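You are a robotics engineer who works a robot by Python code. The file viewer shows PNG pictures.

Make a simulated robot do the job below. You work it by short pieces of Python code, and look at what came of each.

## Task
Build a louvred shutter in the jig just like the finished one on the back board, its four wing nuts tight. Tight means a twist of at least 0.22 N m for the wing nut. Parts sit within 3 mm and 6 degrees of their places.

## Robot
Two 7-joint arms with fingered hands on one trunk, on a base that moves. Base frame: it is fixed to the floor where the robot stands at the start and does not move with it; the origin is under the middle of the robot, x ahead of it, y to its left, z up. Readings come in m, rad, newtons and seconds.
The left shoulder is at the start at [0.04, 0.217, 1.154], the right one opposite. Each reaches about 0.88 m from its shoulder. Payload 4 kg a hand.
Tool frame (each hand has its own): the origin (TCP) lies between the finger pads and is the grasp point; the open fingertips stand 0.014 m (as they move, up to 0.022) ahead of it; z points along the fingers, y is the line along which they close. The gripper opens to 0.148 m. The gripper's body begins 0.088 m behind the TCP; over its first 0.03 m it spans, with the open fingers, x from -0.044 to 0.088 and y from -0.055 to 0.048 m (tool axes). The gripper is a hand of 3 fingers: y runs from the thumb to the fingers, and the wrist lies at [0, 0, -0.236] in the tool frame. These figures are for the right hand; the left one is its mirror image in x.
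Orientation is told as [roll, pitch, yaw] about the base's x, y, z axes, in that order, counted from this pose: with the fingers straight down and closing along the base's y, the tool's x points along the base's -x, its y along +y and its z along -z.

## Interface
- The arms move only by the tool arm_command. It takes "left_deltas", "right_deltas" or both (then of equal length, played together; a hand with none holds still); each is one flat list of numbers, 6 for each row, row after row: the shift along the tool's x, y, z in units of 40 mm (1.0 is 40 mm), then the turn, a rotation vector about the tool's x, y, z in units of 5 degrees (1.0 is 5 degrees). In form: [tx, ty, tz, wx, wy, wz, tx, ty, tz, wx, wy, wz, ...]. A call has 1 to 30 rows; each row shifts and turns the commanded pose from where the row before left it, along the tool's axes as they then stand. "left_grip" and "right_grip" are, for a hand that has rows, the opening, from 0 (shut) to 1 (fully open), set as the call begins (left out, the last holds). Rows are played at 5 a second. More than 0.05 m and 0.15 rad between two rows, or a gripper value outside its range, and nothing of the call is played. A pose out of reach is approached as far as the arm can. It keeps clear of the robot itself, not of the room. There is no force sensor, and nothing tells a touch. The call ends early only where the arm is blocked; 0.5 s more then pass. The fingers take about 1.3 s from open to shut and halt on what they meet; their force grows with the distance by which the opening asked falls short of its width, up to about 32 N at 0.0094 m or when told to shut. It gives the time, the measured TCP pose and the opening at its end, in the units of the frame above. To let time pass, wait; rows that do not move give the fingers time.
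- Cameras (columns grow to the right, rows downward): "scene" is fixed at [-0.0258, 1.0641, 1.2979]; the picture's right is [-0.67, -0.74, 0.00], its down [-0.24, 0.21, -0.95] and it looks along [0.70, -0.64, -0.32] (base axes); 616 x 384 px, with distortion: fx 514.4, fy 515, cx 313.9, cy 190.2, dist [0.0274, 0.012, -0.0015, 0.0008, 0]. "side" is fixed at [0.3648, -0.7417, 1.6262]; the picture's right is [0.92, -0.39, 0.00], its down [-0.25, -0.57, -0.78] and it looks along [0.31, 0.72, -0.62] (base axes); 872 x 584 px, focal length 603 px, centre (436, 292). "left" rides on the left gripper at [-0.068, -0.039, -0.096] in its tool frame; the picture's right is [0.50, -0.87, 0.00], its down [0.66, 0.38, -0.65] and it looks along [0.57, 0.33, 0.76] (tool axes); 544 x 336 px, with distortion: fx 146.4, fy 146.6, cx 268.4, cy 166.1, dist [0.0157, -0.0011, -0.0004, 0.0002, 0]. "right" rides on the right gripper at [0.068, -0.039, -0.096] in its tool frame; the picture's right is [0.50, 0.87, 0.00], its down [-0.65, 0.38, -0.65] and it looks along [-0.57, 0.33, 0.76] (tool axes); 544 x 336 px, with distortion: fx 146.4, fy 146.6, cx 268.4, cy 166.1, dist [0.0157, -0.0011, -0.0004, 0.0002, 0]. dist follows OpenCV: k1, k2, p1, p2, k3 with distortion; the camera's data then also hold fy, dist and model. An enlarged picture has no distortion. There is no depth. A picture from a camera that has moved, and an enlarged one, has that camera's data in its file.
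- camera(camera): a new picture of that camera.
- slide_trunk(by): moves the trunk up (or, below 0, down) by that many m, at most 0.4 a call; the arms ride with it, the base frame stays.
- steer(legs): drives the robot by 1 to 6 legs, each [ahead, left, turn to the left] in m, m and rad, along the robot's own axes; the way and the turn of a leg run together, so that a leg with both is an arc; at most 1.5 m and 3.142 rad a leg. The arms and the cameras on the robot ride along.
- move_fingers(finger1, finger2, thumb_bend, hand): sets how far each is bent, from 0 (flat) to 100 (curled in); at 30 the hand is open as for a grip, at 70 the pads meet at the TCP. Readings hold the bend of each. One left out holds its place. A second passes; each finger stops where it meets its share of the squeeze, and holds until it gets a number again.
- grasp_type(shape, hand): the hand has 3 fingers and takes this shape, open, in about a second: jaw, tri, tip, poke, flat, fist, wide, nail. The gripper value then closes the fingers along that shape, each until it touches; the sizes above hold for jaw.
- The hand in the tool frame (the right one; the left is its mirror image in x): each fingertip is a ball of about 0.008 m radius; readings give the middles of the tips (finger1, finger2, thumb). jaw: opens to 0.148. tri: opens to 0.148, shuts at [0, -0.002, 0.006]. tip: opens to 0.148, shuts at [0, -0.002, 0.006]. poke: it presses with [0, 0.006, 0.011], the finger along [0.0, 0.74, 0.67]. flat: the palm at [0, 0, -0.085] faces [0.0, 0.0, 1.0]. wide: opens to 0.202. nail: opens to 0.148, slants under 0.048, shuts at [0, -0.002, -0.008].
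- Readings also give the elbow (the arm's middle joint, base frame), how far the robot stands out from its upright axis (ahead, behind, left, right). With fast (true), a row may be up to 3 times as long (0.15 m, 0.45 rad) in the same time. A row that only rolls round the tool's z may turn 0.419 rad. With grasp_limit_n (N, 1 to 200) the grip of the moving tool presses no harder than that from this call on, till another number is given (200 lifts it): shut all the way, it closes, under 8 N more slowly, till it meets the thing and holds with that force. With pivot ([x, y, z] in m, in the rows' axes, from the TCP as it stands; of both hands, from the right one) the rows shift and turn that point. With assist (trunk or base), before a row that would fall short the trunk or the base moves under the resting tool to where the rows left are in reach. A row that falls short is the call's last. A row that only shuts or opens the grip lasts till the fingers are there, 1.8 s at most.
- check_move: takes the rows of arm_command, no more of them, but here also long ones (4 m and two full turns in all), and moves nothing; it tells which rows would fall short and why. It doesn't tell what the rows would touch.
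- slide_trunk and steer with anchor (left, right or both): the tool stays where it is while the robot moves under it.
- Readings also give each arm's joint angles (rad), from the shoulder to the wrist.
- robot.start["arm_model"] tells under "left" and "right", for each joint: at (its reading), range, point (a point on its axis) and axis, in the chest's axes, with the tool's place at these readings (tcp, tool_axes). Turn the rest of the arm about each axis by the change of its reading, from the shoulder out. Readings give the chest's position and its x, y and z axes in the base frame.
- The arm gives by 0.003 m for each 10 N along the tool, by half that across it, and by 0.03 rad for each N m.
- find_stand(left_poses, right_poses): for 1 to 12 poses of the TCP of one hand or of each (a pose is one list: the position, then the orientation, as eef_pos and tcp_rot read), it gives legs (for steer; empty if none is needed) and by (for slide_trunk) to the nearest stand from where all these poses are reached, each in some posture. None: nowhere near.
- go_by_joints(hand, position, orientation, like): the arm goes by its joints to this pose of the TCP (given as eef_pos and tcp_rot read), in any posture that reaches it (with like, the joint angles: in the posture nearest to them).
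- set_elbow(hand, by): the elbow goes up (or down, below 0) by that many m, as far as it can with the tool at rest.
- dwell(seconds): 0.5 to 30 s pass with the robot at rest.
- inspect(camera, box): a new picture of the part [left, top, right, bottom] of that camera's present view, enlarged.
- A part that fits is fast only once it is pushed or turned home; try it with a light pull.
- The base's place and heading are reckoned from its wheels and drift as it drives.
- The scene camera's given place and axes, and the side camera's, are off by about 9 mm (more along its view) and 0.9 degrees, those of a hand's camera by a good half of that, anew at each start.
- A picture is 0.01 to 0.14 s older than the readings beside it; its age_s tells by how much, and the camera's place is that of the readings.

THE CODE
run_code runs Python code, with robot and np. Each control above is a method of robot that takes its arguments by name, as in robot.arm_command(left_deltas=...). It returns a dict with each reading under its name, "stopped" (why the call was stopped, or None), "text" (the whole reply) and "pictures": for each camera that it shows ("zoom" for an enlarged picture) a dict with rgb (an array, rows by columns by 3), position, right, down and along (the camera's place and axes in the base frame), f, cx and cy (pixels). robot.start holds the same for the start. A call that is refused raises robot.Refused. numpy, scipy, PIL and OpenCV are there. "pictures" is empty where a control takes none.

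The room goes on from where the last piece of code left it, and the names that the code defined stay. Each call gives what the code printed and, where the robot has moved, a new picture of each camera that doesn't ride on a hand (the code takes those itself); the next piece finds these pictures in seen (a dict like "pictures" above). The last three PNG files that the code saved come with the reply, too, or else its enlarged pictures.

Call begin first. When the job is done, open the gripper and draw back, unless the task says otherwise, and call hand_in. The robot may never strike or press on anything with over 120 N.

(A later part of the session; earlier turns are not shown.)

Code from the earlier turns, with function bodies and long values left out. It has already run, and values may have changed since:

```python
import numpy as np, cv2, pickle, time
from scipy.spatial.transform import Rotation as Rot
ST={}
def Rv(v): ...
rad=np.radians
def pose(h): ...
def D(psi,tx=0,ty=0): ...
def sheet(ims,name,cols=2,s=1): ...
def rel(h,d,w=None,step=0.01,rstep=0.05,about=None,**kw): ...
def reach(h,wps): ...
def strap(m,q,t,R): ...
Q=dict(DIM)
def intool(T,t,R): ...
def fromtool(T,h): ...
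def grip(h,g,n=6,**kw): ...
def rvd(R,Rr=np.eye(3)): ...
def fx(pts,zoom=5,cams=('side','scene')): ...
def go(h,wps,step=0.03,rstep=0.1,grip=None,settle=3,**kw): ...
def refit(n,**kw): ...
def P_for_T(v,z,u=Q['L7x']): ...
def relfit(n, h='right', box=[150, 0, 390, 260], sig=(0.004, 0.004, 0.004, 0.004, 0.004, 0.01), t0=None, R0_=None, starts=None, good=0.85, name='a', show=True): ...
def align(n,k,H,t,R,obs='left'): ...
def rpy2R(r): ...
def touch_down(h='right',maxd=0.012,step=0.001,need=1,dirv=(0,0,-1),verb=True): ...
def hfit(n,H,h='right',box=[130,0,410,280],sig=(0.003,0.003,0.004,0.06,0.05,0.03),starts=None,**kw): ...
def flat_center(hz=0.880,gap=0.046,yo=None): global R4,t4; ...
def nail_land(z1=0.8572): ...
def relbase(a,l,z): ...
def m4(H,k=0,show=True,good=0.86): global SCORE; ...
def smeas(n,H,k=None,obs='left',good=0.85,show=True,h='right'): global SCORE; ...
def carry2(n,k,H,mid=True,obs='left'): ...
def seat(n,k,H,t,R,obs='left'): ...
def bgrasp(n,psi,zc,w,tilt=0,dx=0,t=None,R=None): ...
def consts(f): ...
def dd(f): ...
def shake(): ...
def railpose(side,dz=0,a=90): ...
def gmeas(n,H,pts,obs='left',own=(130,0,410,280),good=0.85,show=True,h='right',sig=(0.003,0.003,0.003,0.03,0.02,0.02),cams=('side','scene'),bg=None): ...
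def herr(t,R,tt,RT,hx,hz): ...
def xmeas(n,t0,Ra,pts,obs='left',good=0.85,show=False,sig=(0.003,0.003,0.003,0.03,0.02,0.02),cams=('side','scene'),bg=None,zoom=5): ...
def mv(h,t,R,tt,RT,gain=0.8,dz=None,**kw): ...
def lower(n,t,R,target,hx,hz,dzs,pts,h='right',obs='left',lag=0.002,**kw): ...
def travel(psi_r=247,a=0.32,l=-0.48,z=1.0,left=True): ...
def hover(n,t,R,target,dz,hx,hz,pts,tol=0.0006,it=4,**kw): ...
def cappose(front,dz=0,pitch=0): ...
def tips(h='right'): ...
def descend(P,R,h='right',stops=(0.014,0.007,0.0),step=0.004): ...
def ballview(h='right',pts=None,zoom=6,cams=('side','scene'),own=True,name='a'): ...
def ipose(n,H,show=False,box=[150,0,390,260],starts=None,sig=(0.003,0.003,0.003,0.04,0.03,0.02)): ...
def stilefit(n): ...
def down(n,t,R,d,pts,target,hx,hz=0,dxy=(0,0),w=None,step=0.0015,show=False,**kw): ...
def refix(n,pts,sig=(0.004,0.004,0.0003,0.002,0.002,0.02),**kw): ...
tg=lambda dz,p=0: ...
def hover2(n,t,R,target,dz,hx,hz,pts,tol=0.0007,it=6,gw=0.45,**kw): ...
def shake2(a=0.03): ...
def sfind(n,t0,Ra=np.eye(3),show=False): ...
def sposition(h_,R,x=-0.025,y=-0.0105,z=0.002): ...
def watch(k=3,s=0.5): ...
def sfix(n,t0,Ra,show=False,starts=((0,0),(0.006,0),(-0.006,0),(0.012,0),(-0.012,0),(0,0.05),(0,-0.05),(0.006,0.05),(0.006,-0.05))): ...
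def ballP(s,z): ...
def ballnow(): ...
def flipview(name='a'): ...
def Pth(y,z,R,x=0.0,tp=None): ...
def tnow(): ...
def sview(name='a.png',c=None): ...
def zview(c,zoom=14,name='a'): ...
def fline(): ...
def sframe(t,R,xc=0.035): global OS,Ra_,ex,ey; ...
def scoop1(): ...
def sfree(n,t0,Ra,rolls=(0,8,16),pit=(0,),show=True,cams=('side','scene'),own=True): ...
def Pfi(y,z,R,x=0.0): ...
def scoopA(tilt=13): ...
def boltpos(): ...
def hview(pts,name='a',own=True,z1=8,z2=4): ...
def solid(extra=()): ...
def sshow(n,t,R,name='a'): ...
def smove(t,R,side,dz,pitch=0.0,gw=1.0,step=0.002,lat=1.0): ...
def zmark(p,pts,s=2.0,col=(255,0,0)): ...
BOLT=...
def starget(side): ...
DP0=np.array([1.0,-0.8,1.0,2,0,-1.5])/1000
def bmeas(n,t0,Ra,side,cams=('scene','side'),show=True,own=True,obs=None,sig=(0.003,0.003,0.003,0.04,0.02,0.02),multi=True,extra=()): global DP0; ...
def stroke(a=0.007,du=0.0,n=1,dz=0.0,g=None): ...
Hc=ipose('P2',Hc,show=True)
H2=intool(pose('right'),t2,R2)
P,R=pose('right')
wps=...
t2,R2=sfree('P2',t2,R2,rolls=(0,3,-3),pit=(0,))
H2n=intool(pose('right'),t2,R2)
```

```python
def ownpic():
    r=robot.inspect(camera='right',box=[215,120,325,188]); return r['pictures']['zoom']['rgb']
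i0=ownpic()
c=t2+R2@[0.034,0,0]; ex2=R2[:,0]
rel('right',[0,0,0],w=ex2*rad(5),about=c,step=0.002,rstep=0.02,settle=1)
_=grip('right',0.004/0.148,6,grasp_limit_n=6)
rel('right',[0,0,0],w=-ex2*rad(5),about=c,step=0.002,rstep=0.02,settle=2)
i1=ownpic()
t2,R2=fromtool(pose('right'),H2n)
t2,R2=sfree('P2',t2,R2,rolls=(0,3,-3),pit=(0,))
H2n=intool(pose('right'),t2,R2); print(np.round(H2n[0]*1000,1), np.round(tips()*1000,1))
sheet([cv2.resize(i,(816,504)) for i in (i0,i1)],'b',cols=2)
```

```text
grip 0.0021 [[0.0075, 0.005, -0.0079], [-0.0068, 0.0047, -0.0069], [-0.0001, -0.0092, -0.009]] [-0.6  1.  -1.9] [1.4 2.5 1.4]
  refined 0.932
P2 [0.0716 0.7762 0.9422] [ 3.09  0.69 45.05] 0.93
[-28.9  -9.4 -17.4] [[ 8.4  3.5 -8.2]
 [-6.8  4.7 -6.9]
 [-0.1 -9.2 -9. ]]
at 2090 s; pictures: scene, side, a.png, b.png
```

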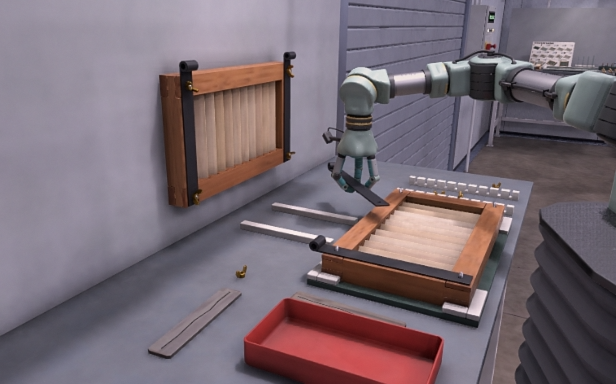

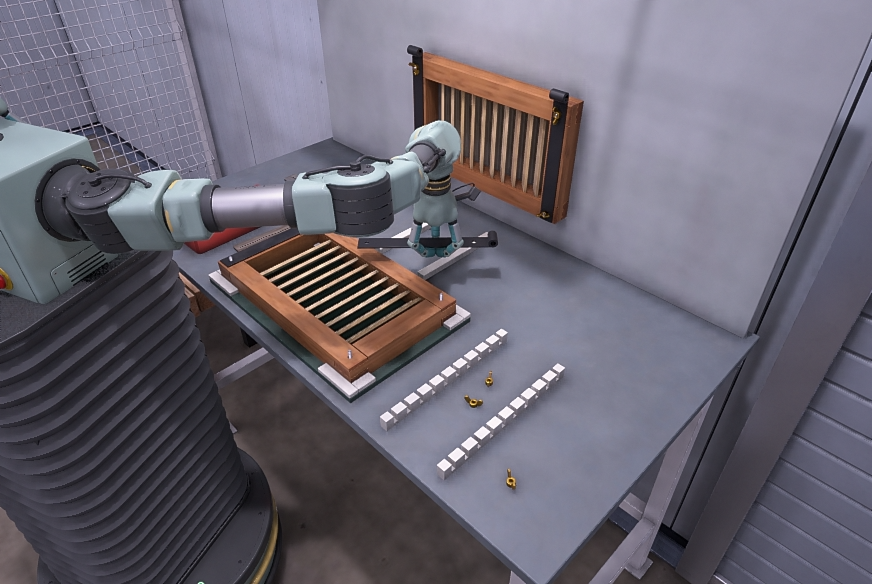

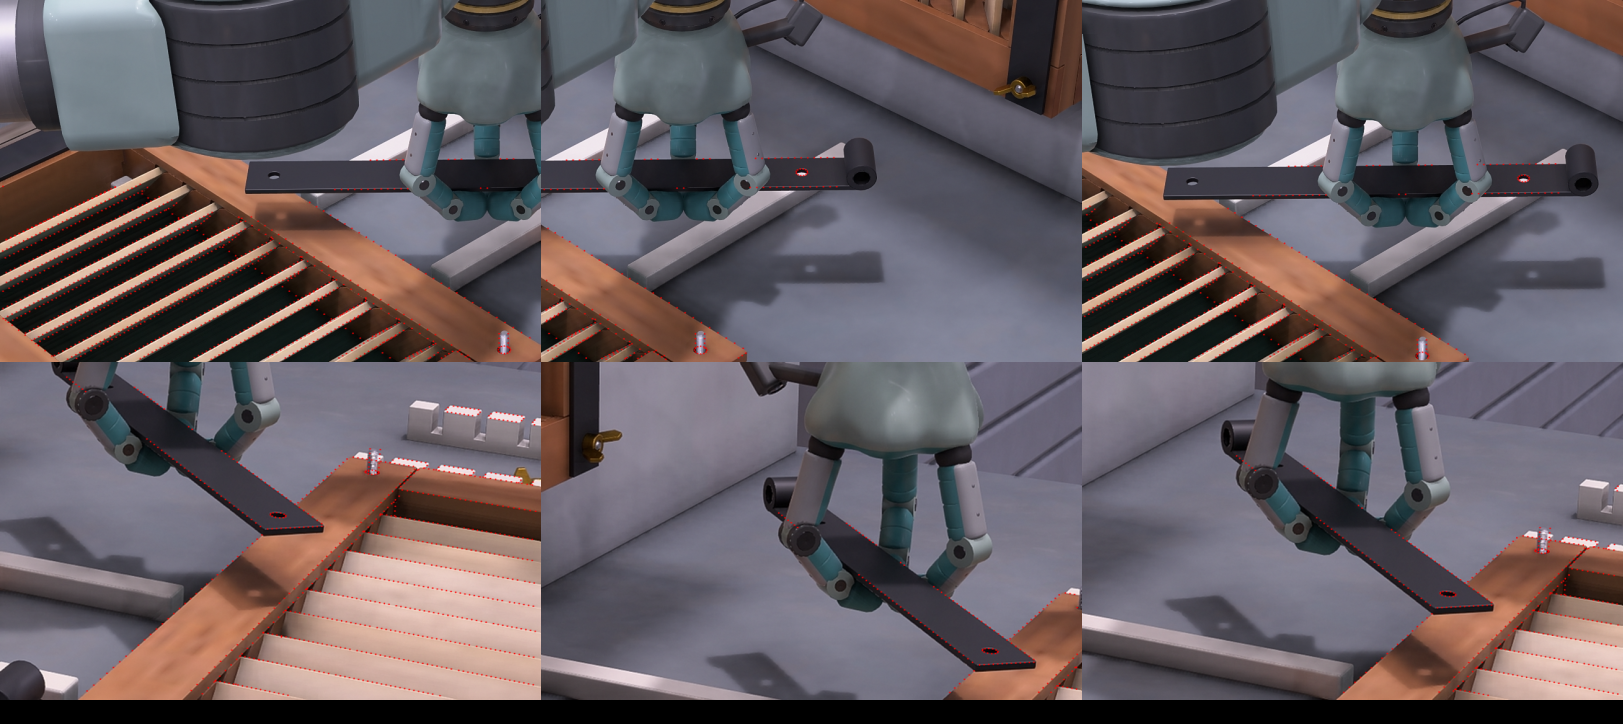

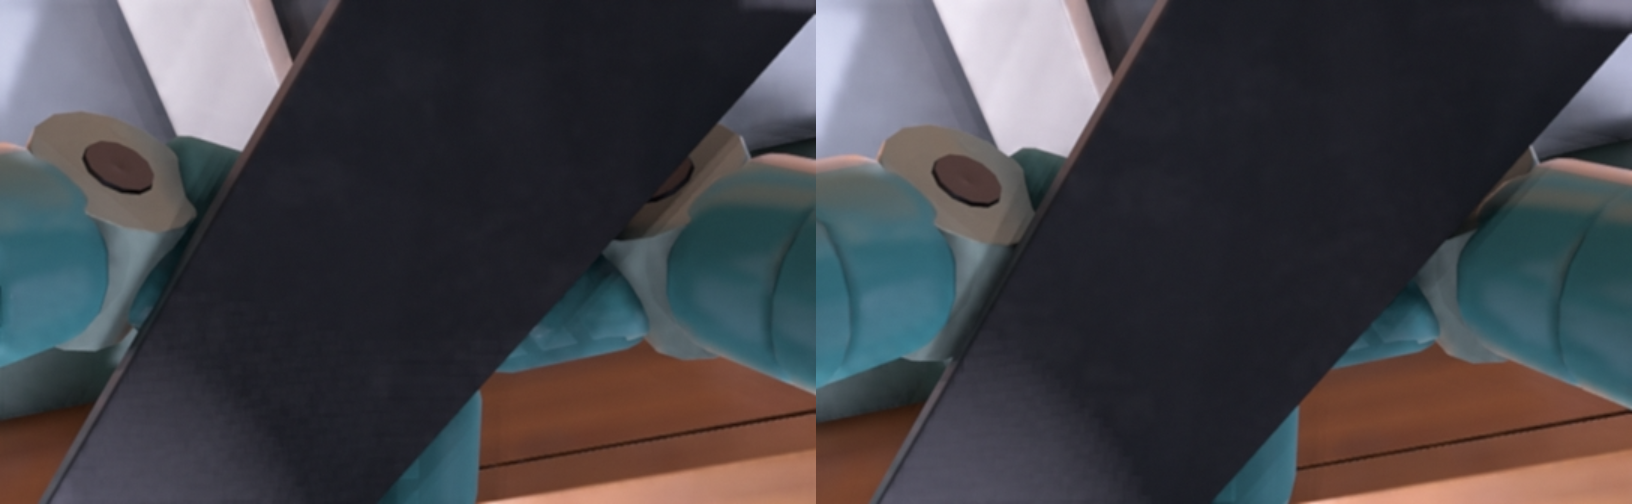

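```python
H2=H2n
wps=[(np.array([0.2065,0.66,0.926]),D(360)),(np.array([0.207,0.629,0.926]),D(360))]
_=go('right',wps,step=0.005,rstep=0.03,settle=3)
t2,R2=fromtool(pose('right'),H2)
print(np.round(t2,4),rvd(R2), DP0)
t2,R2=sfree('P2',t2,R2,rolls=(0,3,-3),pit=(0,))
H2=intool(pose('right'),t2,R2); print(np.round(H2[0]*1000,1), np.round(tips()*1000,1))
tt,RT=starget(1); print(herr(t2,R2,tt,RT,0.11,0.0))
```

```text
[0.1987 0.6027 0.9409] [ 2.62  1.96 89.86] [ 0.001  -0.0008  0.001   0.002   0.     -0.0015]
  refined 0.85
P2 [0.1998 0.6009 0.9414] [ 1.6   1.26 89.85] 0.85
[-30.7  -8.4 -18. ] [[ 8.4  3.5 -8.2]
 [-6.8  4.7 -6.9]
 [-0.1 -9.2 -9. ]]
  hole errors mm [ 1.7  1.  36.3] [ 1.7  1.  37.1] rot [ 1.83 -0.21  0.02]
[[0.0017 0.001  0.0363]
 [0.0017 0.001  0.0371]]
at 2100 s; pictures: scene, side, a.png
```

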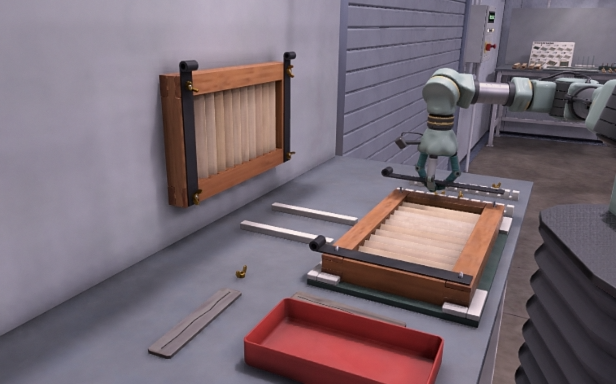

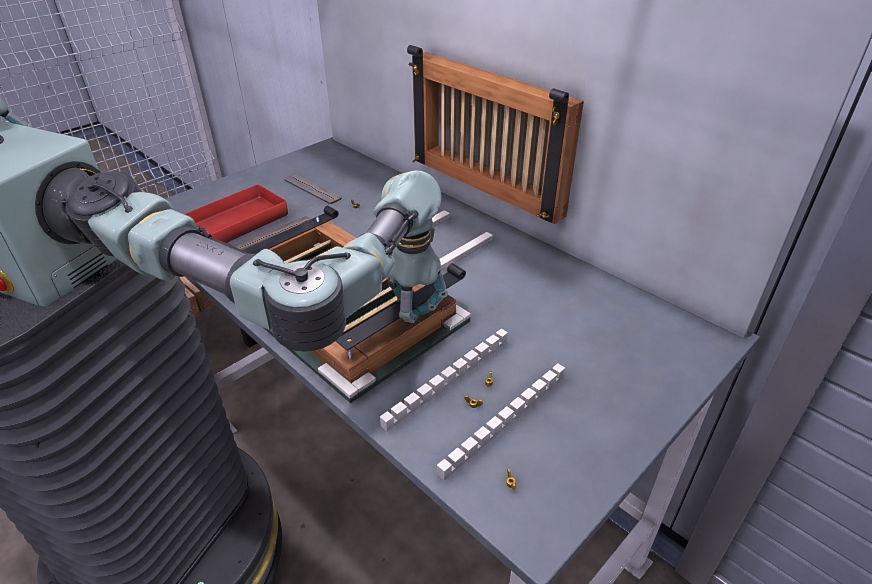

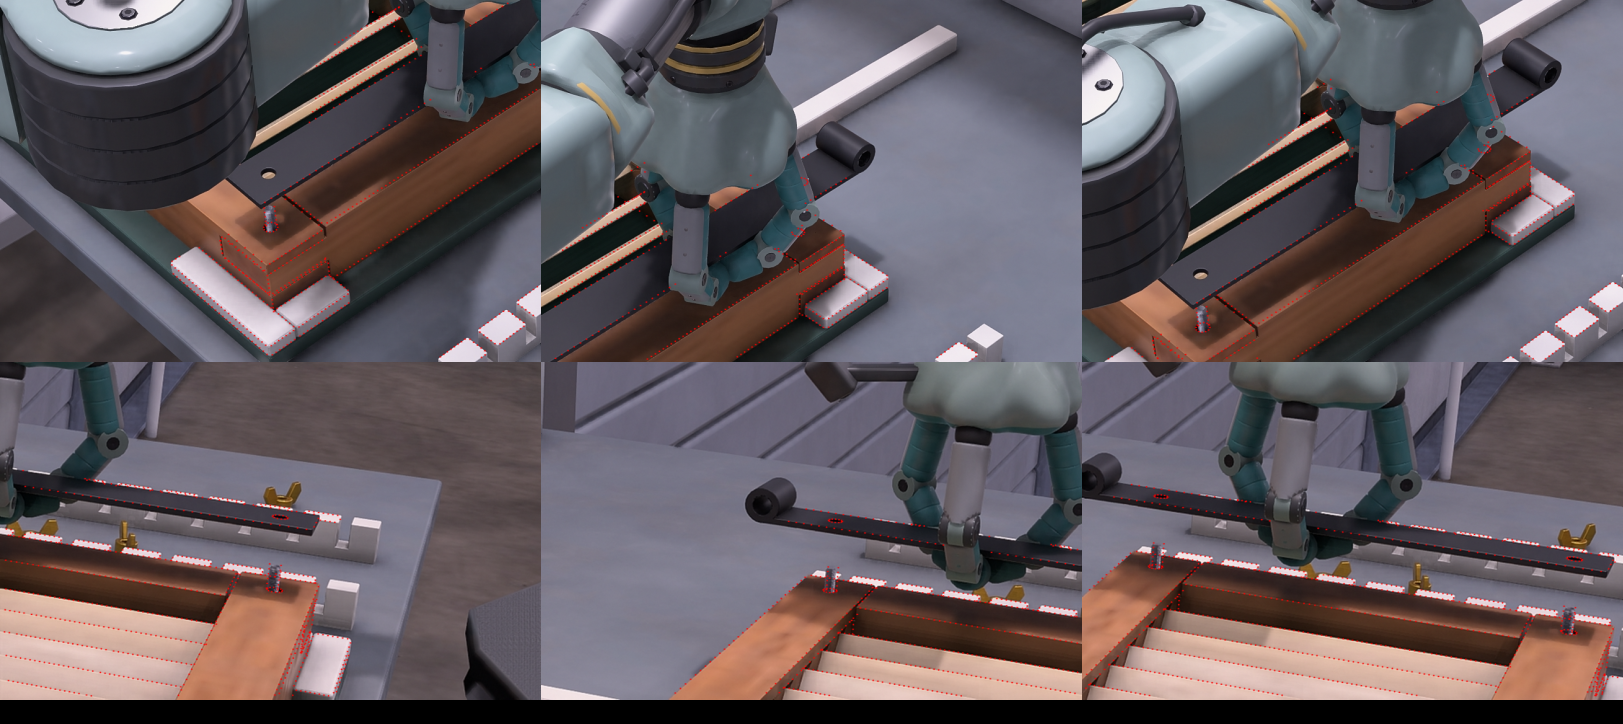

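```python
t2,R2,e=bmeas('P2',t2,R2,1)
print([ (s['cam'] if 'cam' in s else s[0].get('cam')) for s in LASTS][:3] if False else '')
print([np.round(s[0]['dp'],4).tolist() for s in LASTS if s[0]['cam']=='right'][:2])
print(ST['right_elbow'] if 'right_elbow' in ST else [k for k in ST])
```

```text
right bg score 0.56 -> 0.69 [ 0.7 -0.5  0.4 -0.6  0.4  2.4]
  refined 0.796
  hole errors mm [ 1.7 -0.7 36.6] [ 2.3 -0.7 36.9] rot [ 2.41 -0.08 -0.15]
  in tool [  2.6  -8.1 -18. ] [[8.4, 3.5, -8.2], [-6.8, 4.7, -6.9], [-0.1, -9.2, -9.0]] [ 1.3  2.5 -2.6]

[[0.0007, -0.0005, 0.0004, -0.0006, 0.0004, 0.0024]]
[0.4353, -0.1386, 1.1487]
at 2100 s; pictures: a.png
```

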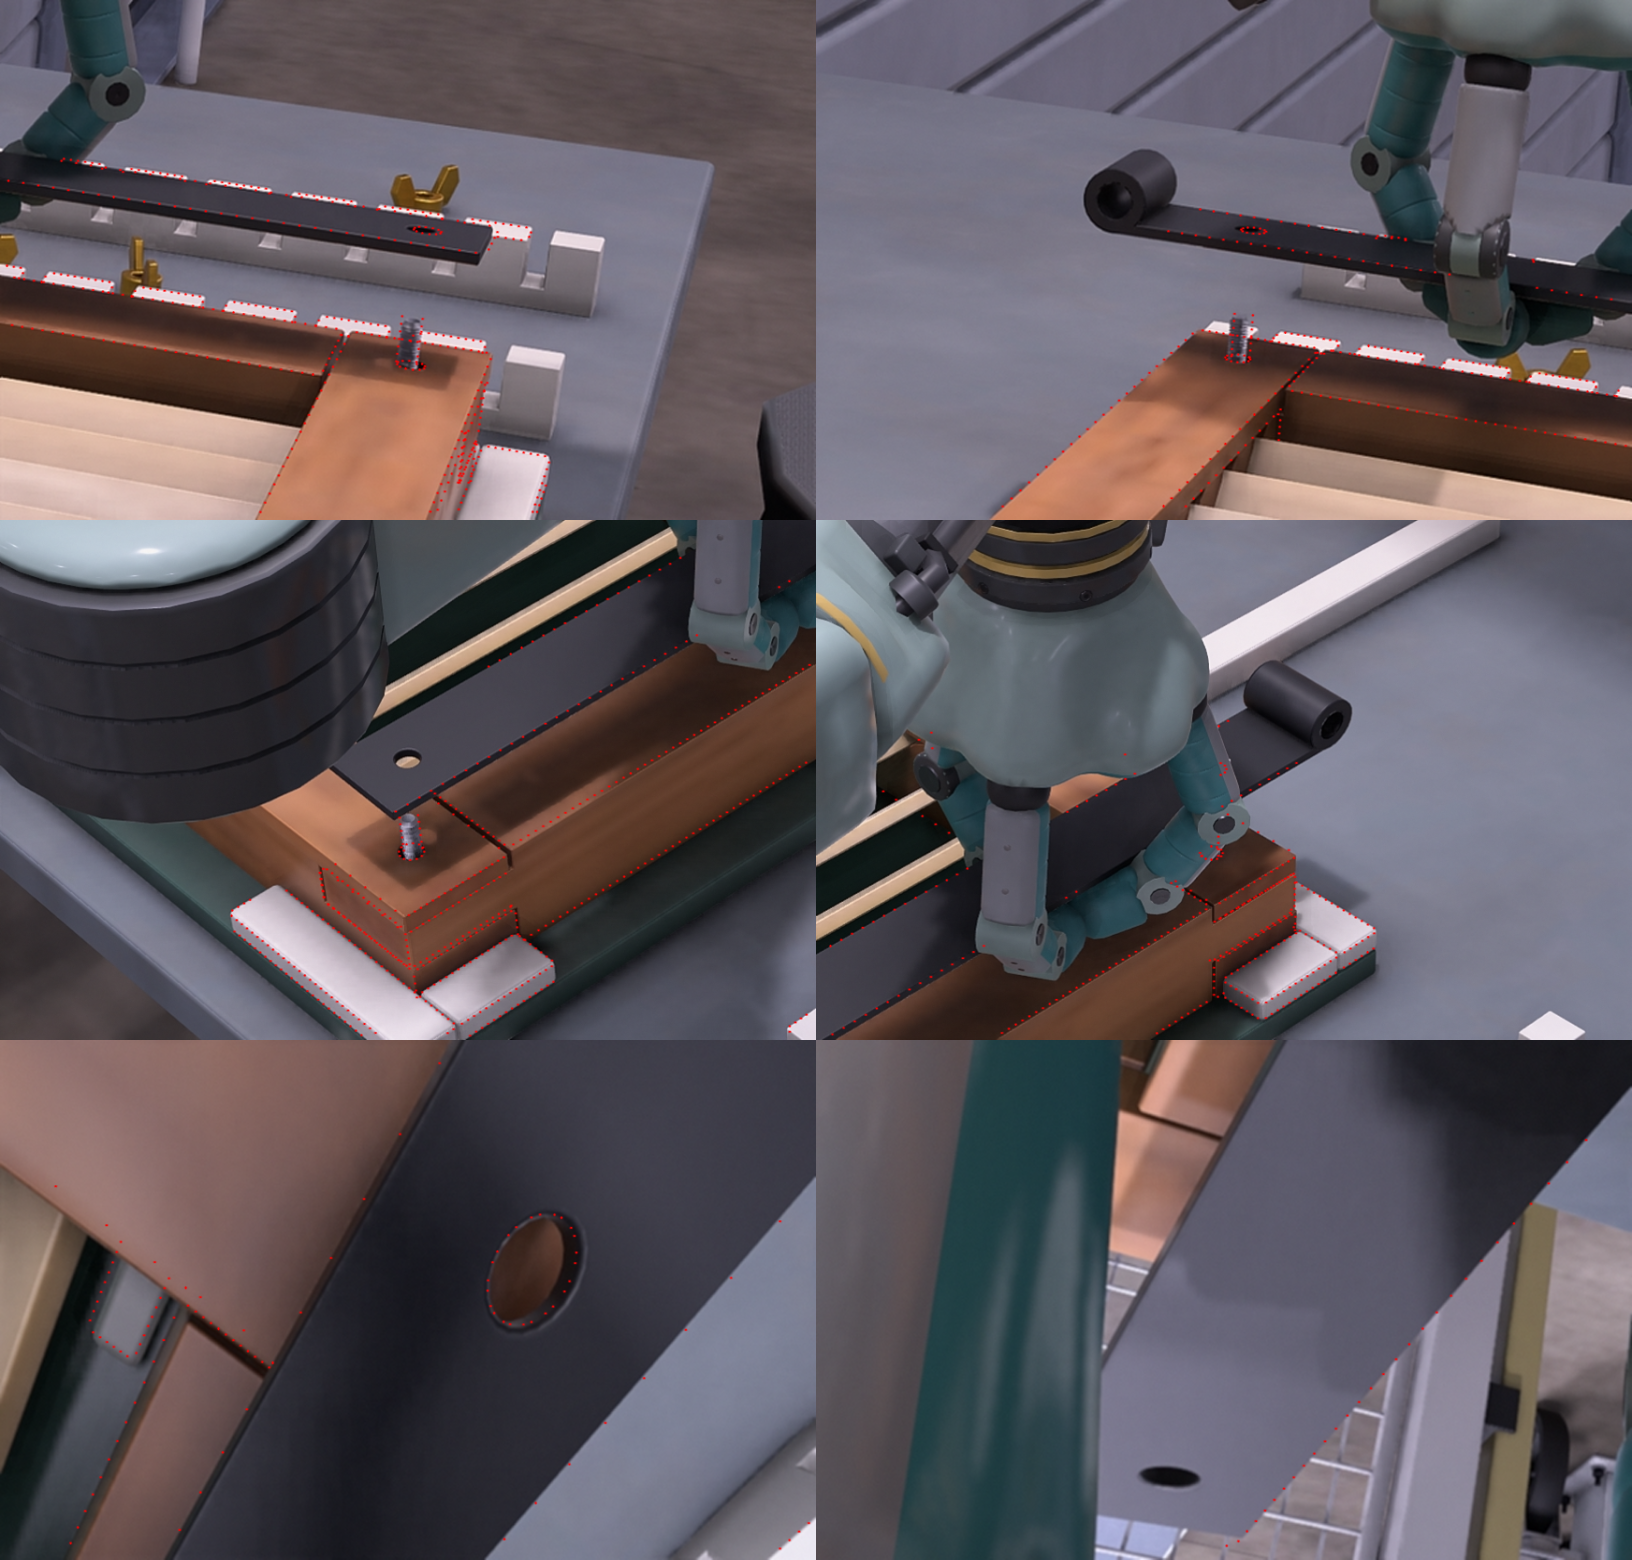

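```python
t2,R2,e=bmeas('P2',t2,R2,1,own=False,show=False)
t2,R2=smove(t2,R2,1,0.0245,pitch=-3.5)
t2,R2,e=bmeas('P2',t2,R2,1,own=False)
```

```text
refined 0.839
  hole errors mm [ 1.8  1.  36.4] [ 1.6  1.  37.1] rot [ 1.77 -0.19  0.04]
  in tool [  4.4  -8.5 -18.1] [[8.4, 3.5, -8.2], [-6.8, 4.7, -6.9], [-0.1, -9.2, -9.0]] [ 1.3  2.5 -2.6]
  refined 0.832
  hole errors mm [ 0.1 -0.1 17.6] [-0.3 -0.5 30.8] rot [ 1.94 -3.44  0.15]
  in tool [  5.9  -8.9 -18.6] [[8.4, 3.5, -8.2], [-6.8, 4.7, -6.9], [-0.1, -9.2, -9.0]] [ 1.6  0.8 -3.3]
at 2102 s; pictures: scene, side, a.png
```

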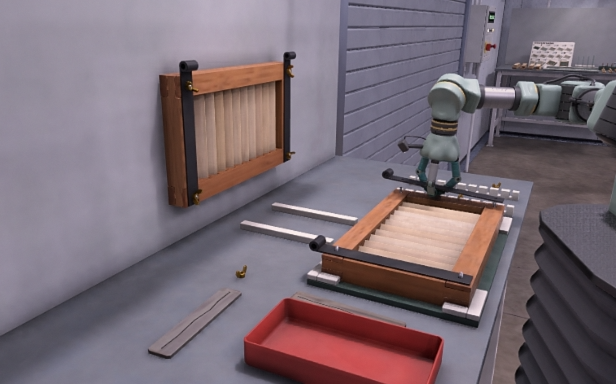

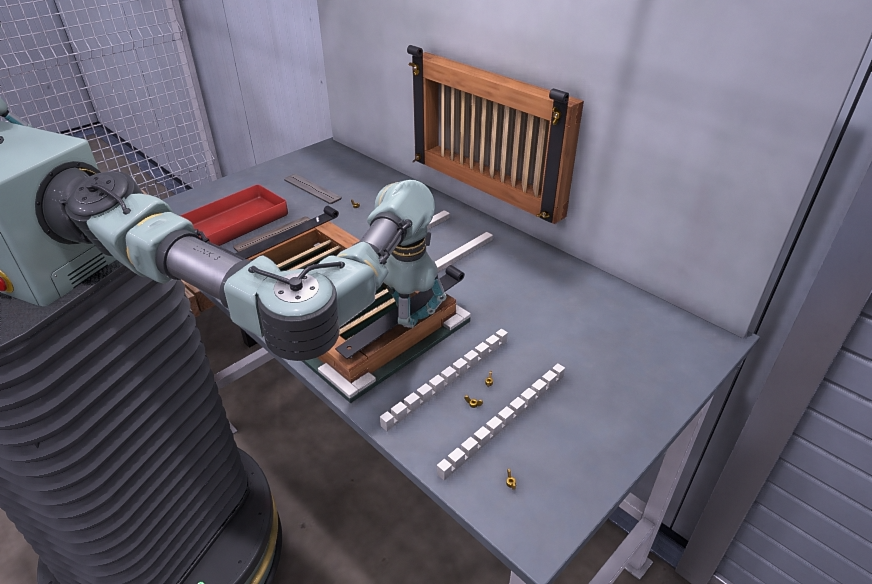

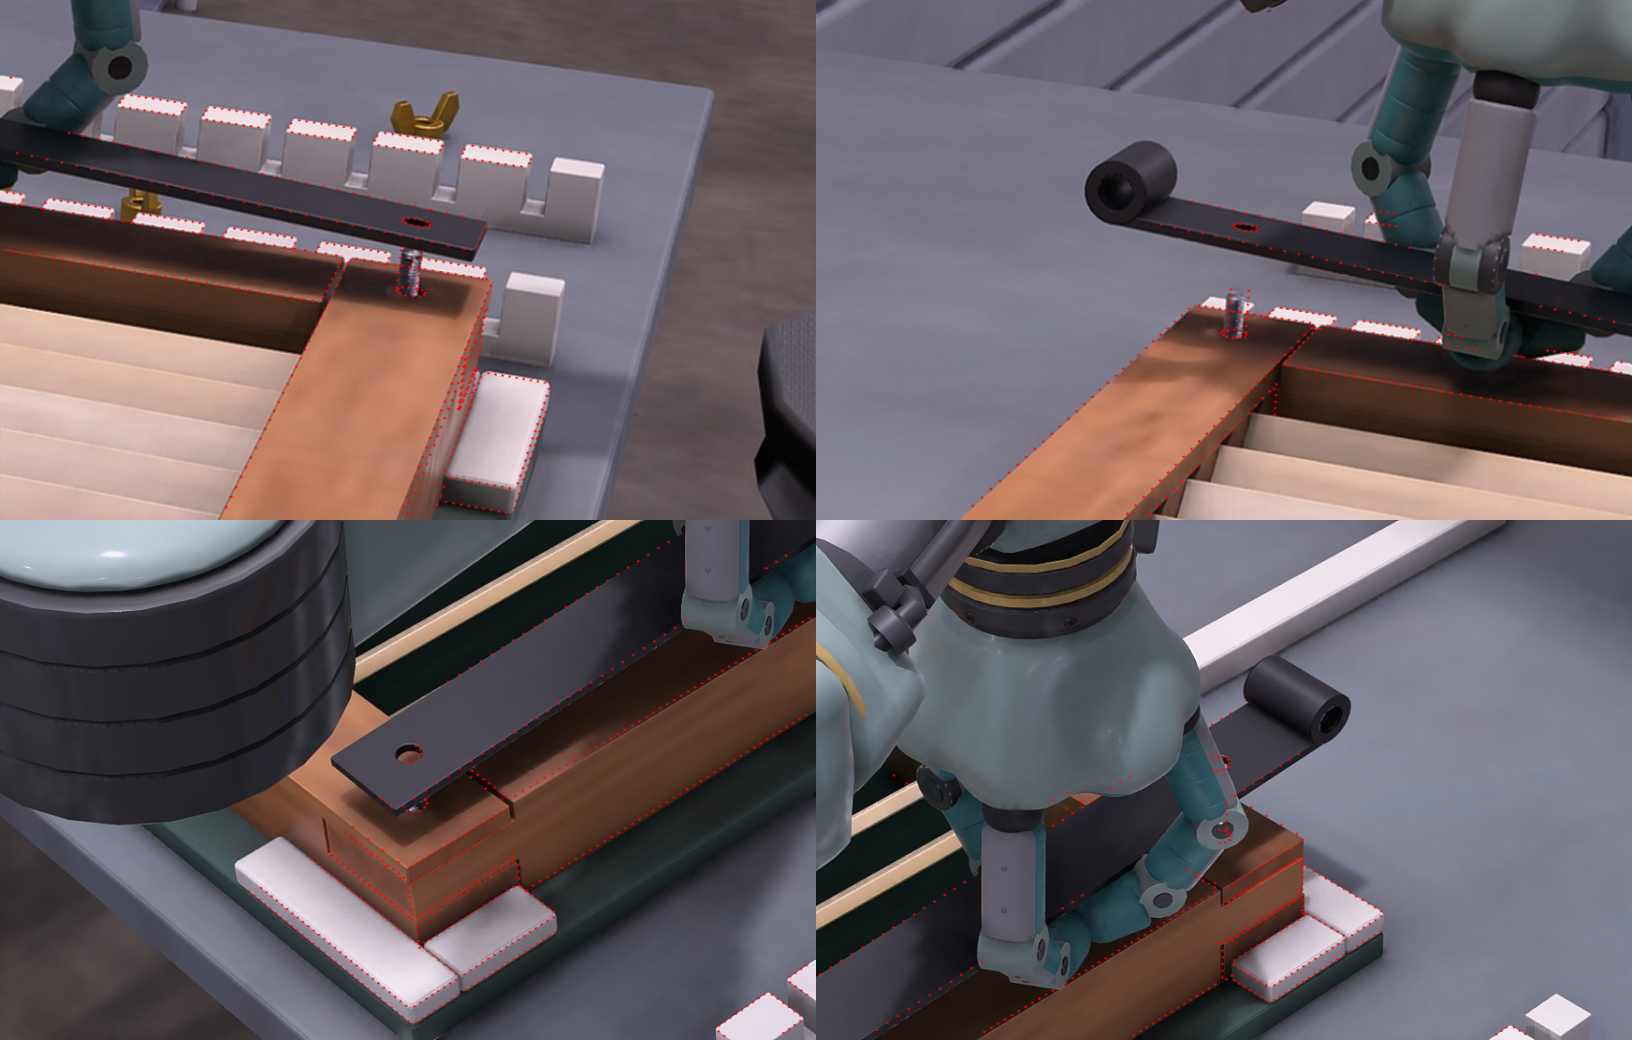

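```python
t2,R2=smove(t2,R2,1,0.0212,pitch=-3.5,gw=0,step=0.0015)
t2,R2,e=bmeas('P2',t2,R2,1,own=False,show=False)
def bview(c,name='b',zoom=16):
    ims=[]
    for s in fx([c],zoom,('side','scene')):
        p=s[0]; ims.append(cv2.resize(p['rgb'],(816,int(816*p['rgb'].shape[0]/p['rgb'].shape[1]))))
    ims=[np.clip(255*(im/255.)**0.7,0,255).astype(np.uint8) for im in ims]
    sheet(ims,name,cols=2)
bview(np.r_[BOLT[1][0],0.918])
```

```text
refined 0.828
  hole errors mm [-0.9  0.5 14.7] [-1.1  0.2 27.7] rot [ 1.99 -3.39  0.11]
  in tool [  5.2  -7.9 -17.3] [[8.4, 3.5, -8.2], [-6.8, 4.7, -6.9], [-0.1, -9.2, -9.0]] [-0.4  1.7 -2. ]
Traceback (most recent call last):
  File "code370", line 9, in <module>
    bview(np.r_[BOLT[1][0],0.918])
                ~~~~^^^
KeyError: 1
at 2103 s; pictures: scene, side, 5437_zoom.png, 5438_zoom.png, 5439_zoom.png
```

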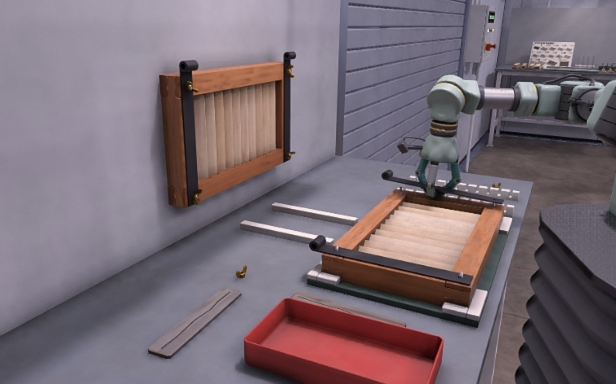

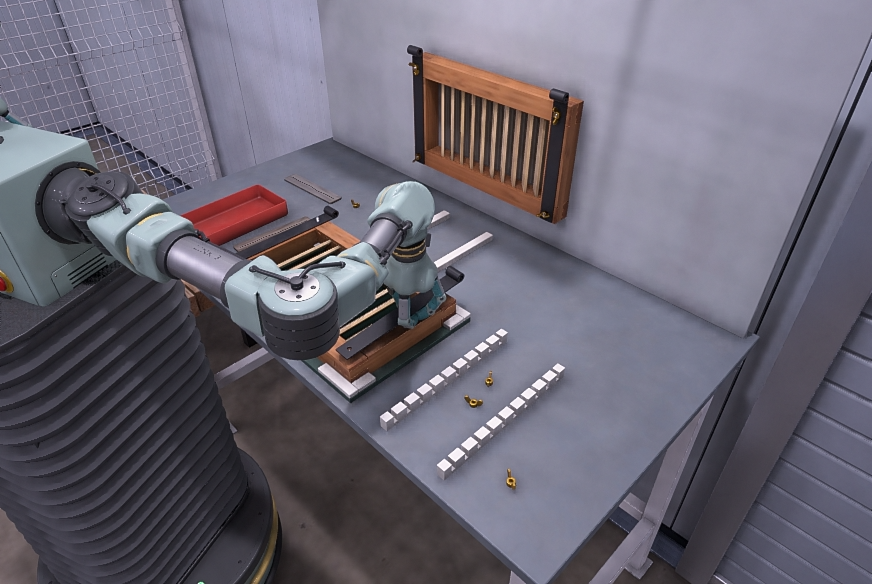

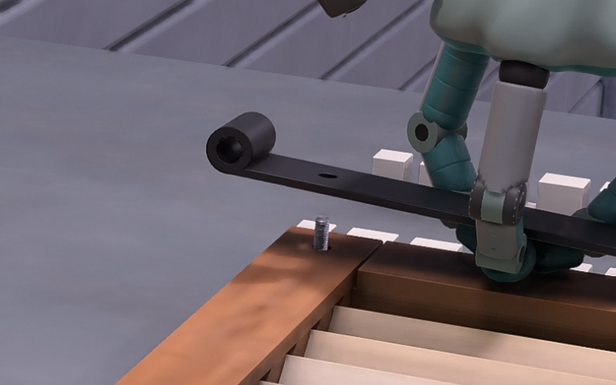

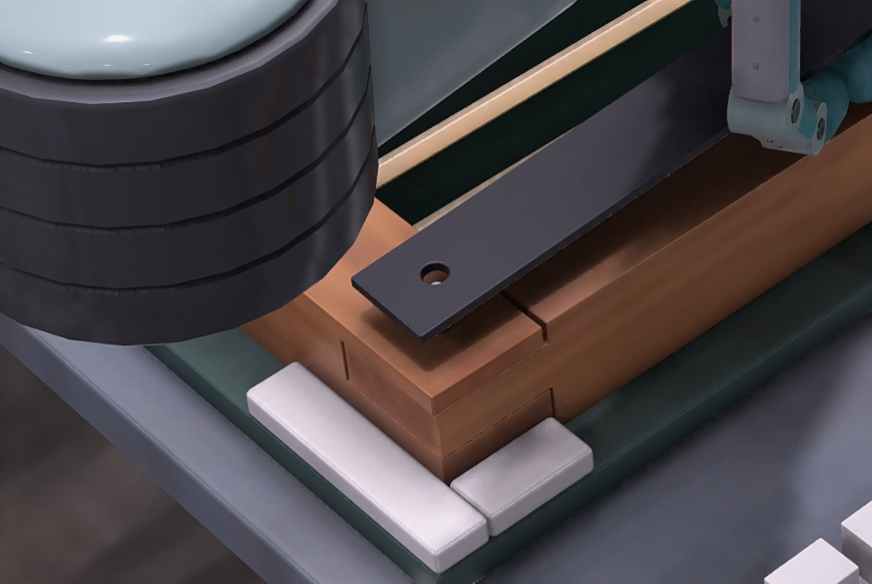

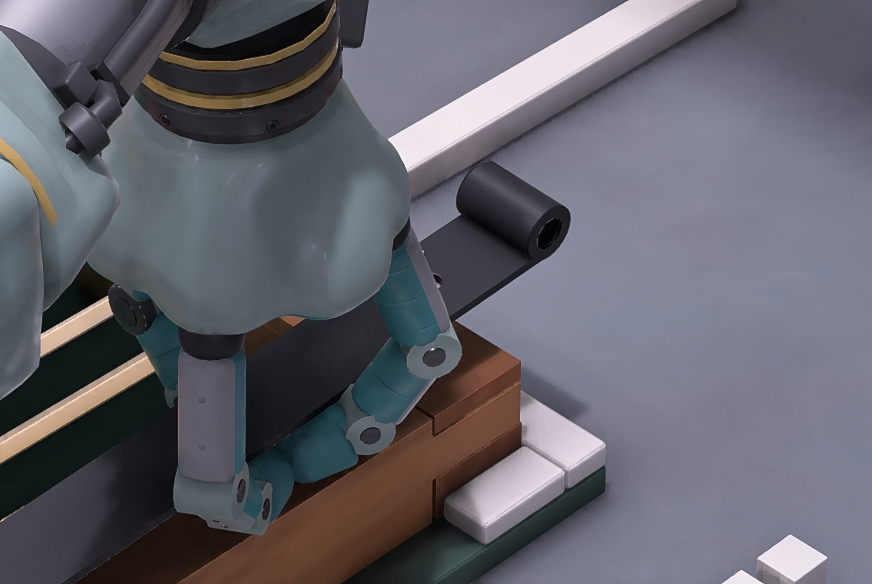

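```python
print(BOLT)
rel('right',[0.0006,-0.0003,0],step=0.001,settle=2)
rel('right',[0,0,-0.0045],step=0.001,settle=3)
t2,R2,e=bmeas('P2',t2+[0.0006,-0.0003,-0.0045],R2,1,own=False,show=True)
bview(np.array([0.1978,0.4897,0.918]))
```

```text
{(-1, 0): array([-0.1982,  0.4897]), (-1, 1): array([-0.198 ,  0.7106]), (1, 0): array([0.1978, 0.4897]), (1, 1): array([0.1984, 0.7101])}
  refined 0.848
  hole errors mm [ 0.2 -0.4 10.8] [-0.1 -0.8 23.9] rot [ 2.15 -3.4   0.15]
  in tool [  5.7  -7.3 -18.1] [[8.4, 3.5, -8.2], [-6.8, 4.7, -6.9], [-0.1, -9.2, -9.0]] [-0.6  0.7 -2.1]
at 2105 s; pictures: scene, side, a.png, b.png
```

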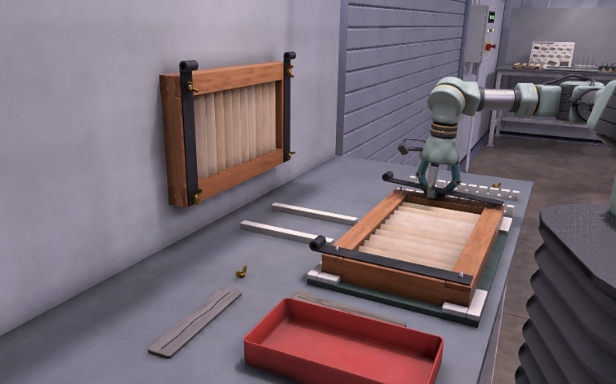

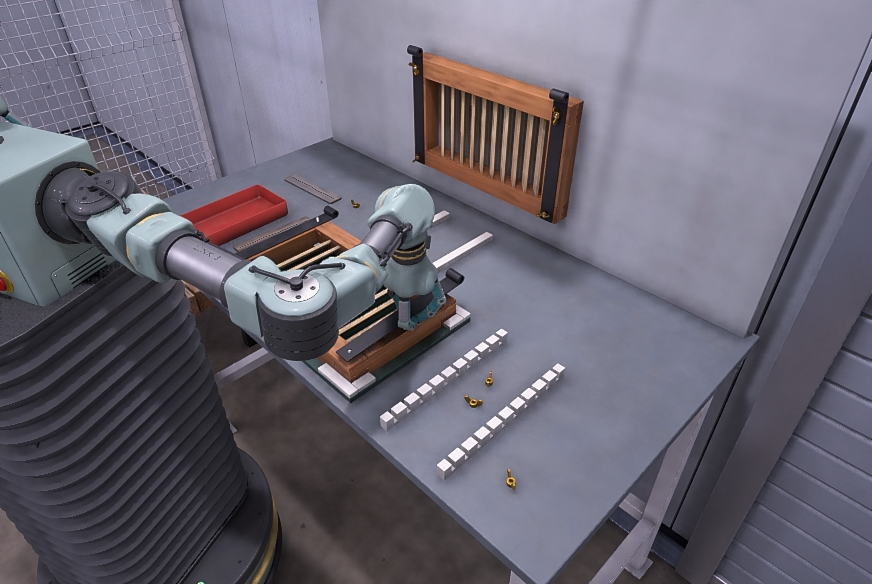

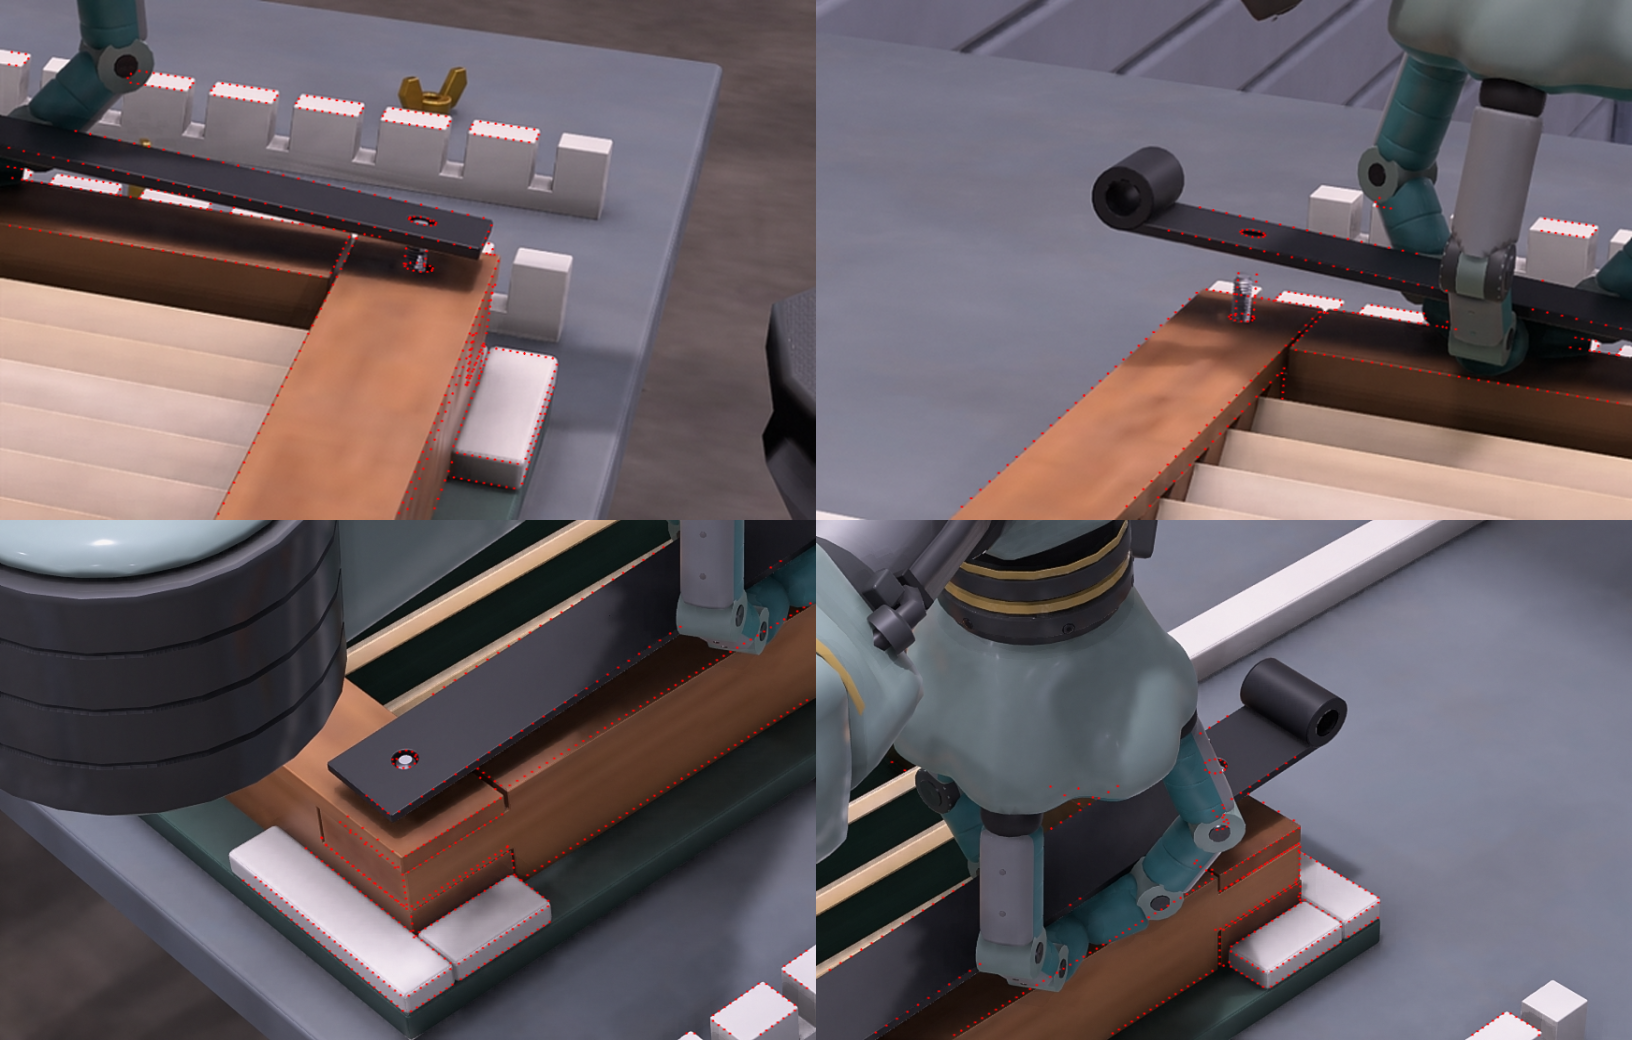

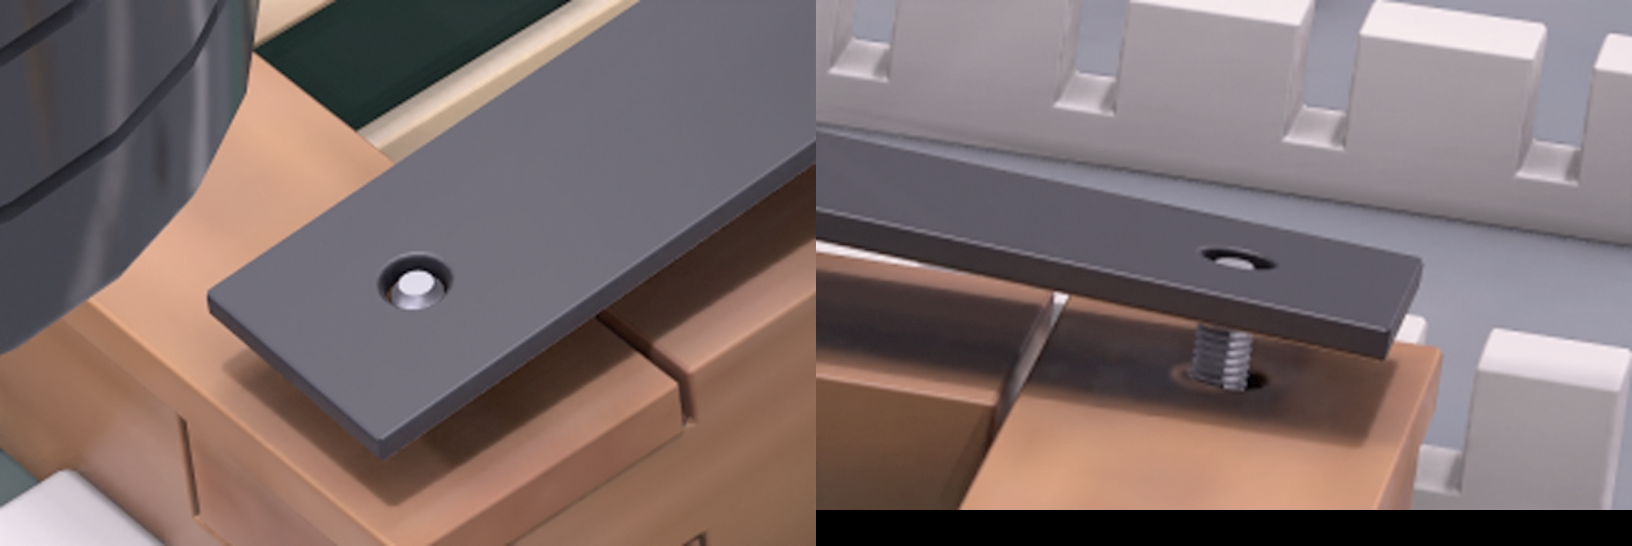

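```python
c=t2+R2@[0.029,0,0]
rel('right',[0,0,-0.0012],w=[rad(2.0),0,0],about=c,step=0.001,rstep=0.01,settle=2)
Hh=intool(pose('right'),t2,R2)
t2=c+Rv([rad(2.0),0,0])@(t2-c)+[0,0,-0.0012] if False else t2
R2n=Rot.from_rotvec([rad(2.0),0,0]).as_matrix()@R2
t2n=c+Rot.from_rotvec([rad(2.0),0,0]).as_matrix()@(t2-c)+[0,0,-0.0012]
t2,R2,e=bmeas('P2',t2n,R2n,1,own=False,show=False)
rel('right',[0,0.008,0],step=0.002,settle=3)
t2,R2,e=bmeas('P2',t2,R2,1,own=False,show=True)
```

```text
refined 0.825
  hole errors mm [ 0.3 -0.7  5.8] [-0.1 -1.7 26.5] rot [ 2.21 -5.41  0.22]
  in tool [  5.6  -7.3 -18.1] [[8.4, 3.5, -8.2], [-6.9, 5.4, -9.2], [-0.1, -9.2, -9.0]] [-0.6  0.3 -1.2]
  refined 0.815
  hole errors mm [0.2 1.1 6.2] [-0.2  0.2 25.4] rot [ 2.32 -5.01  0.21]
  in tool [ -0.7  -7.  -17.8] [[8.4, 3.5, -8.2], [-7.6, 4.0, -8.2], [-0.1, -9.2, -9.0]] [-0.9  0.3 -0.8]
at 2108 s; pictures: scene, side, a.png
```

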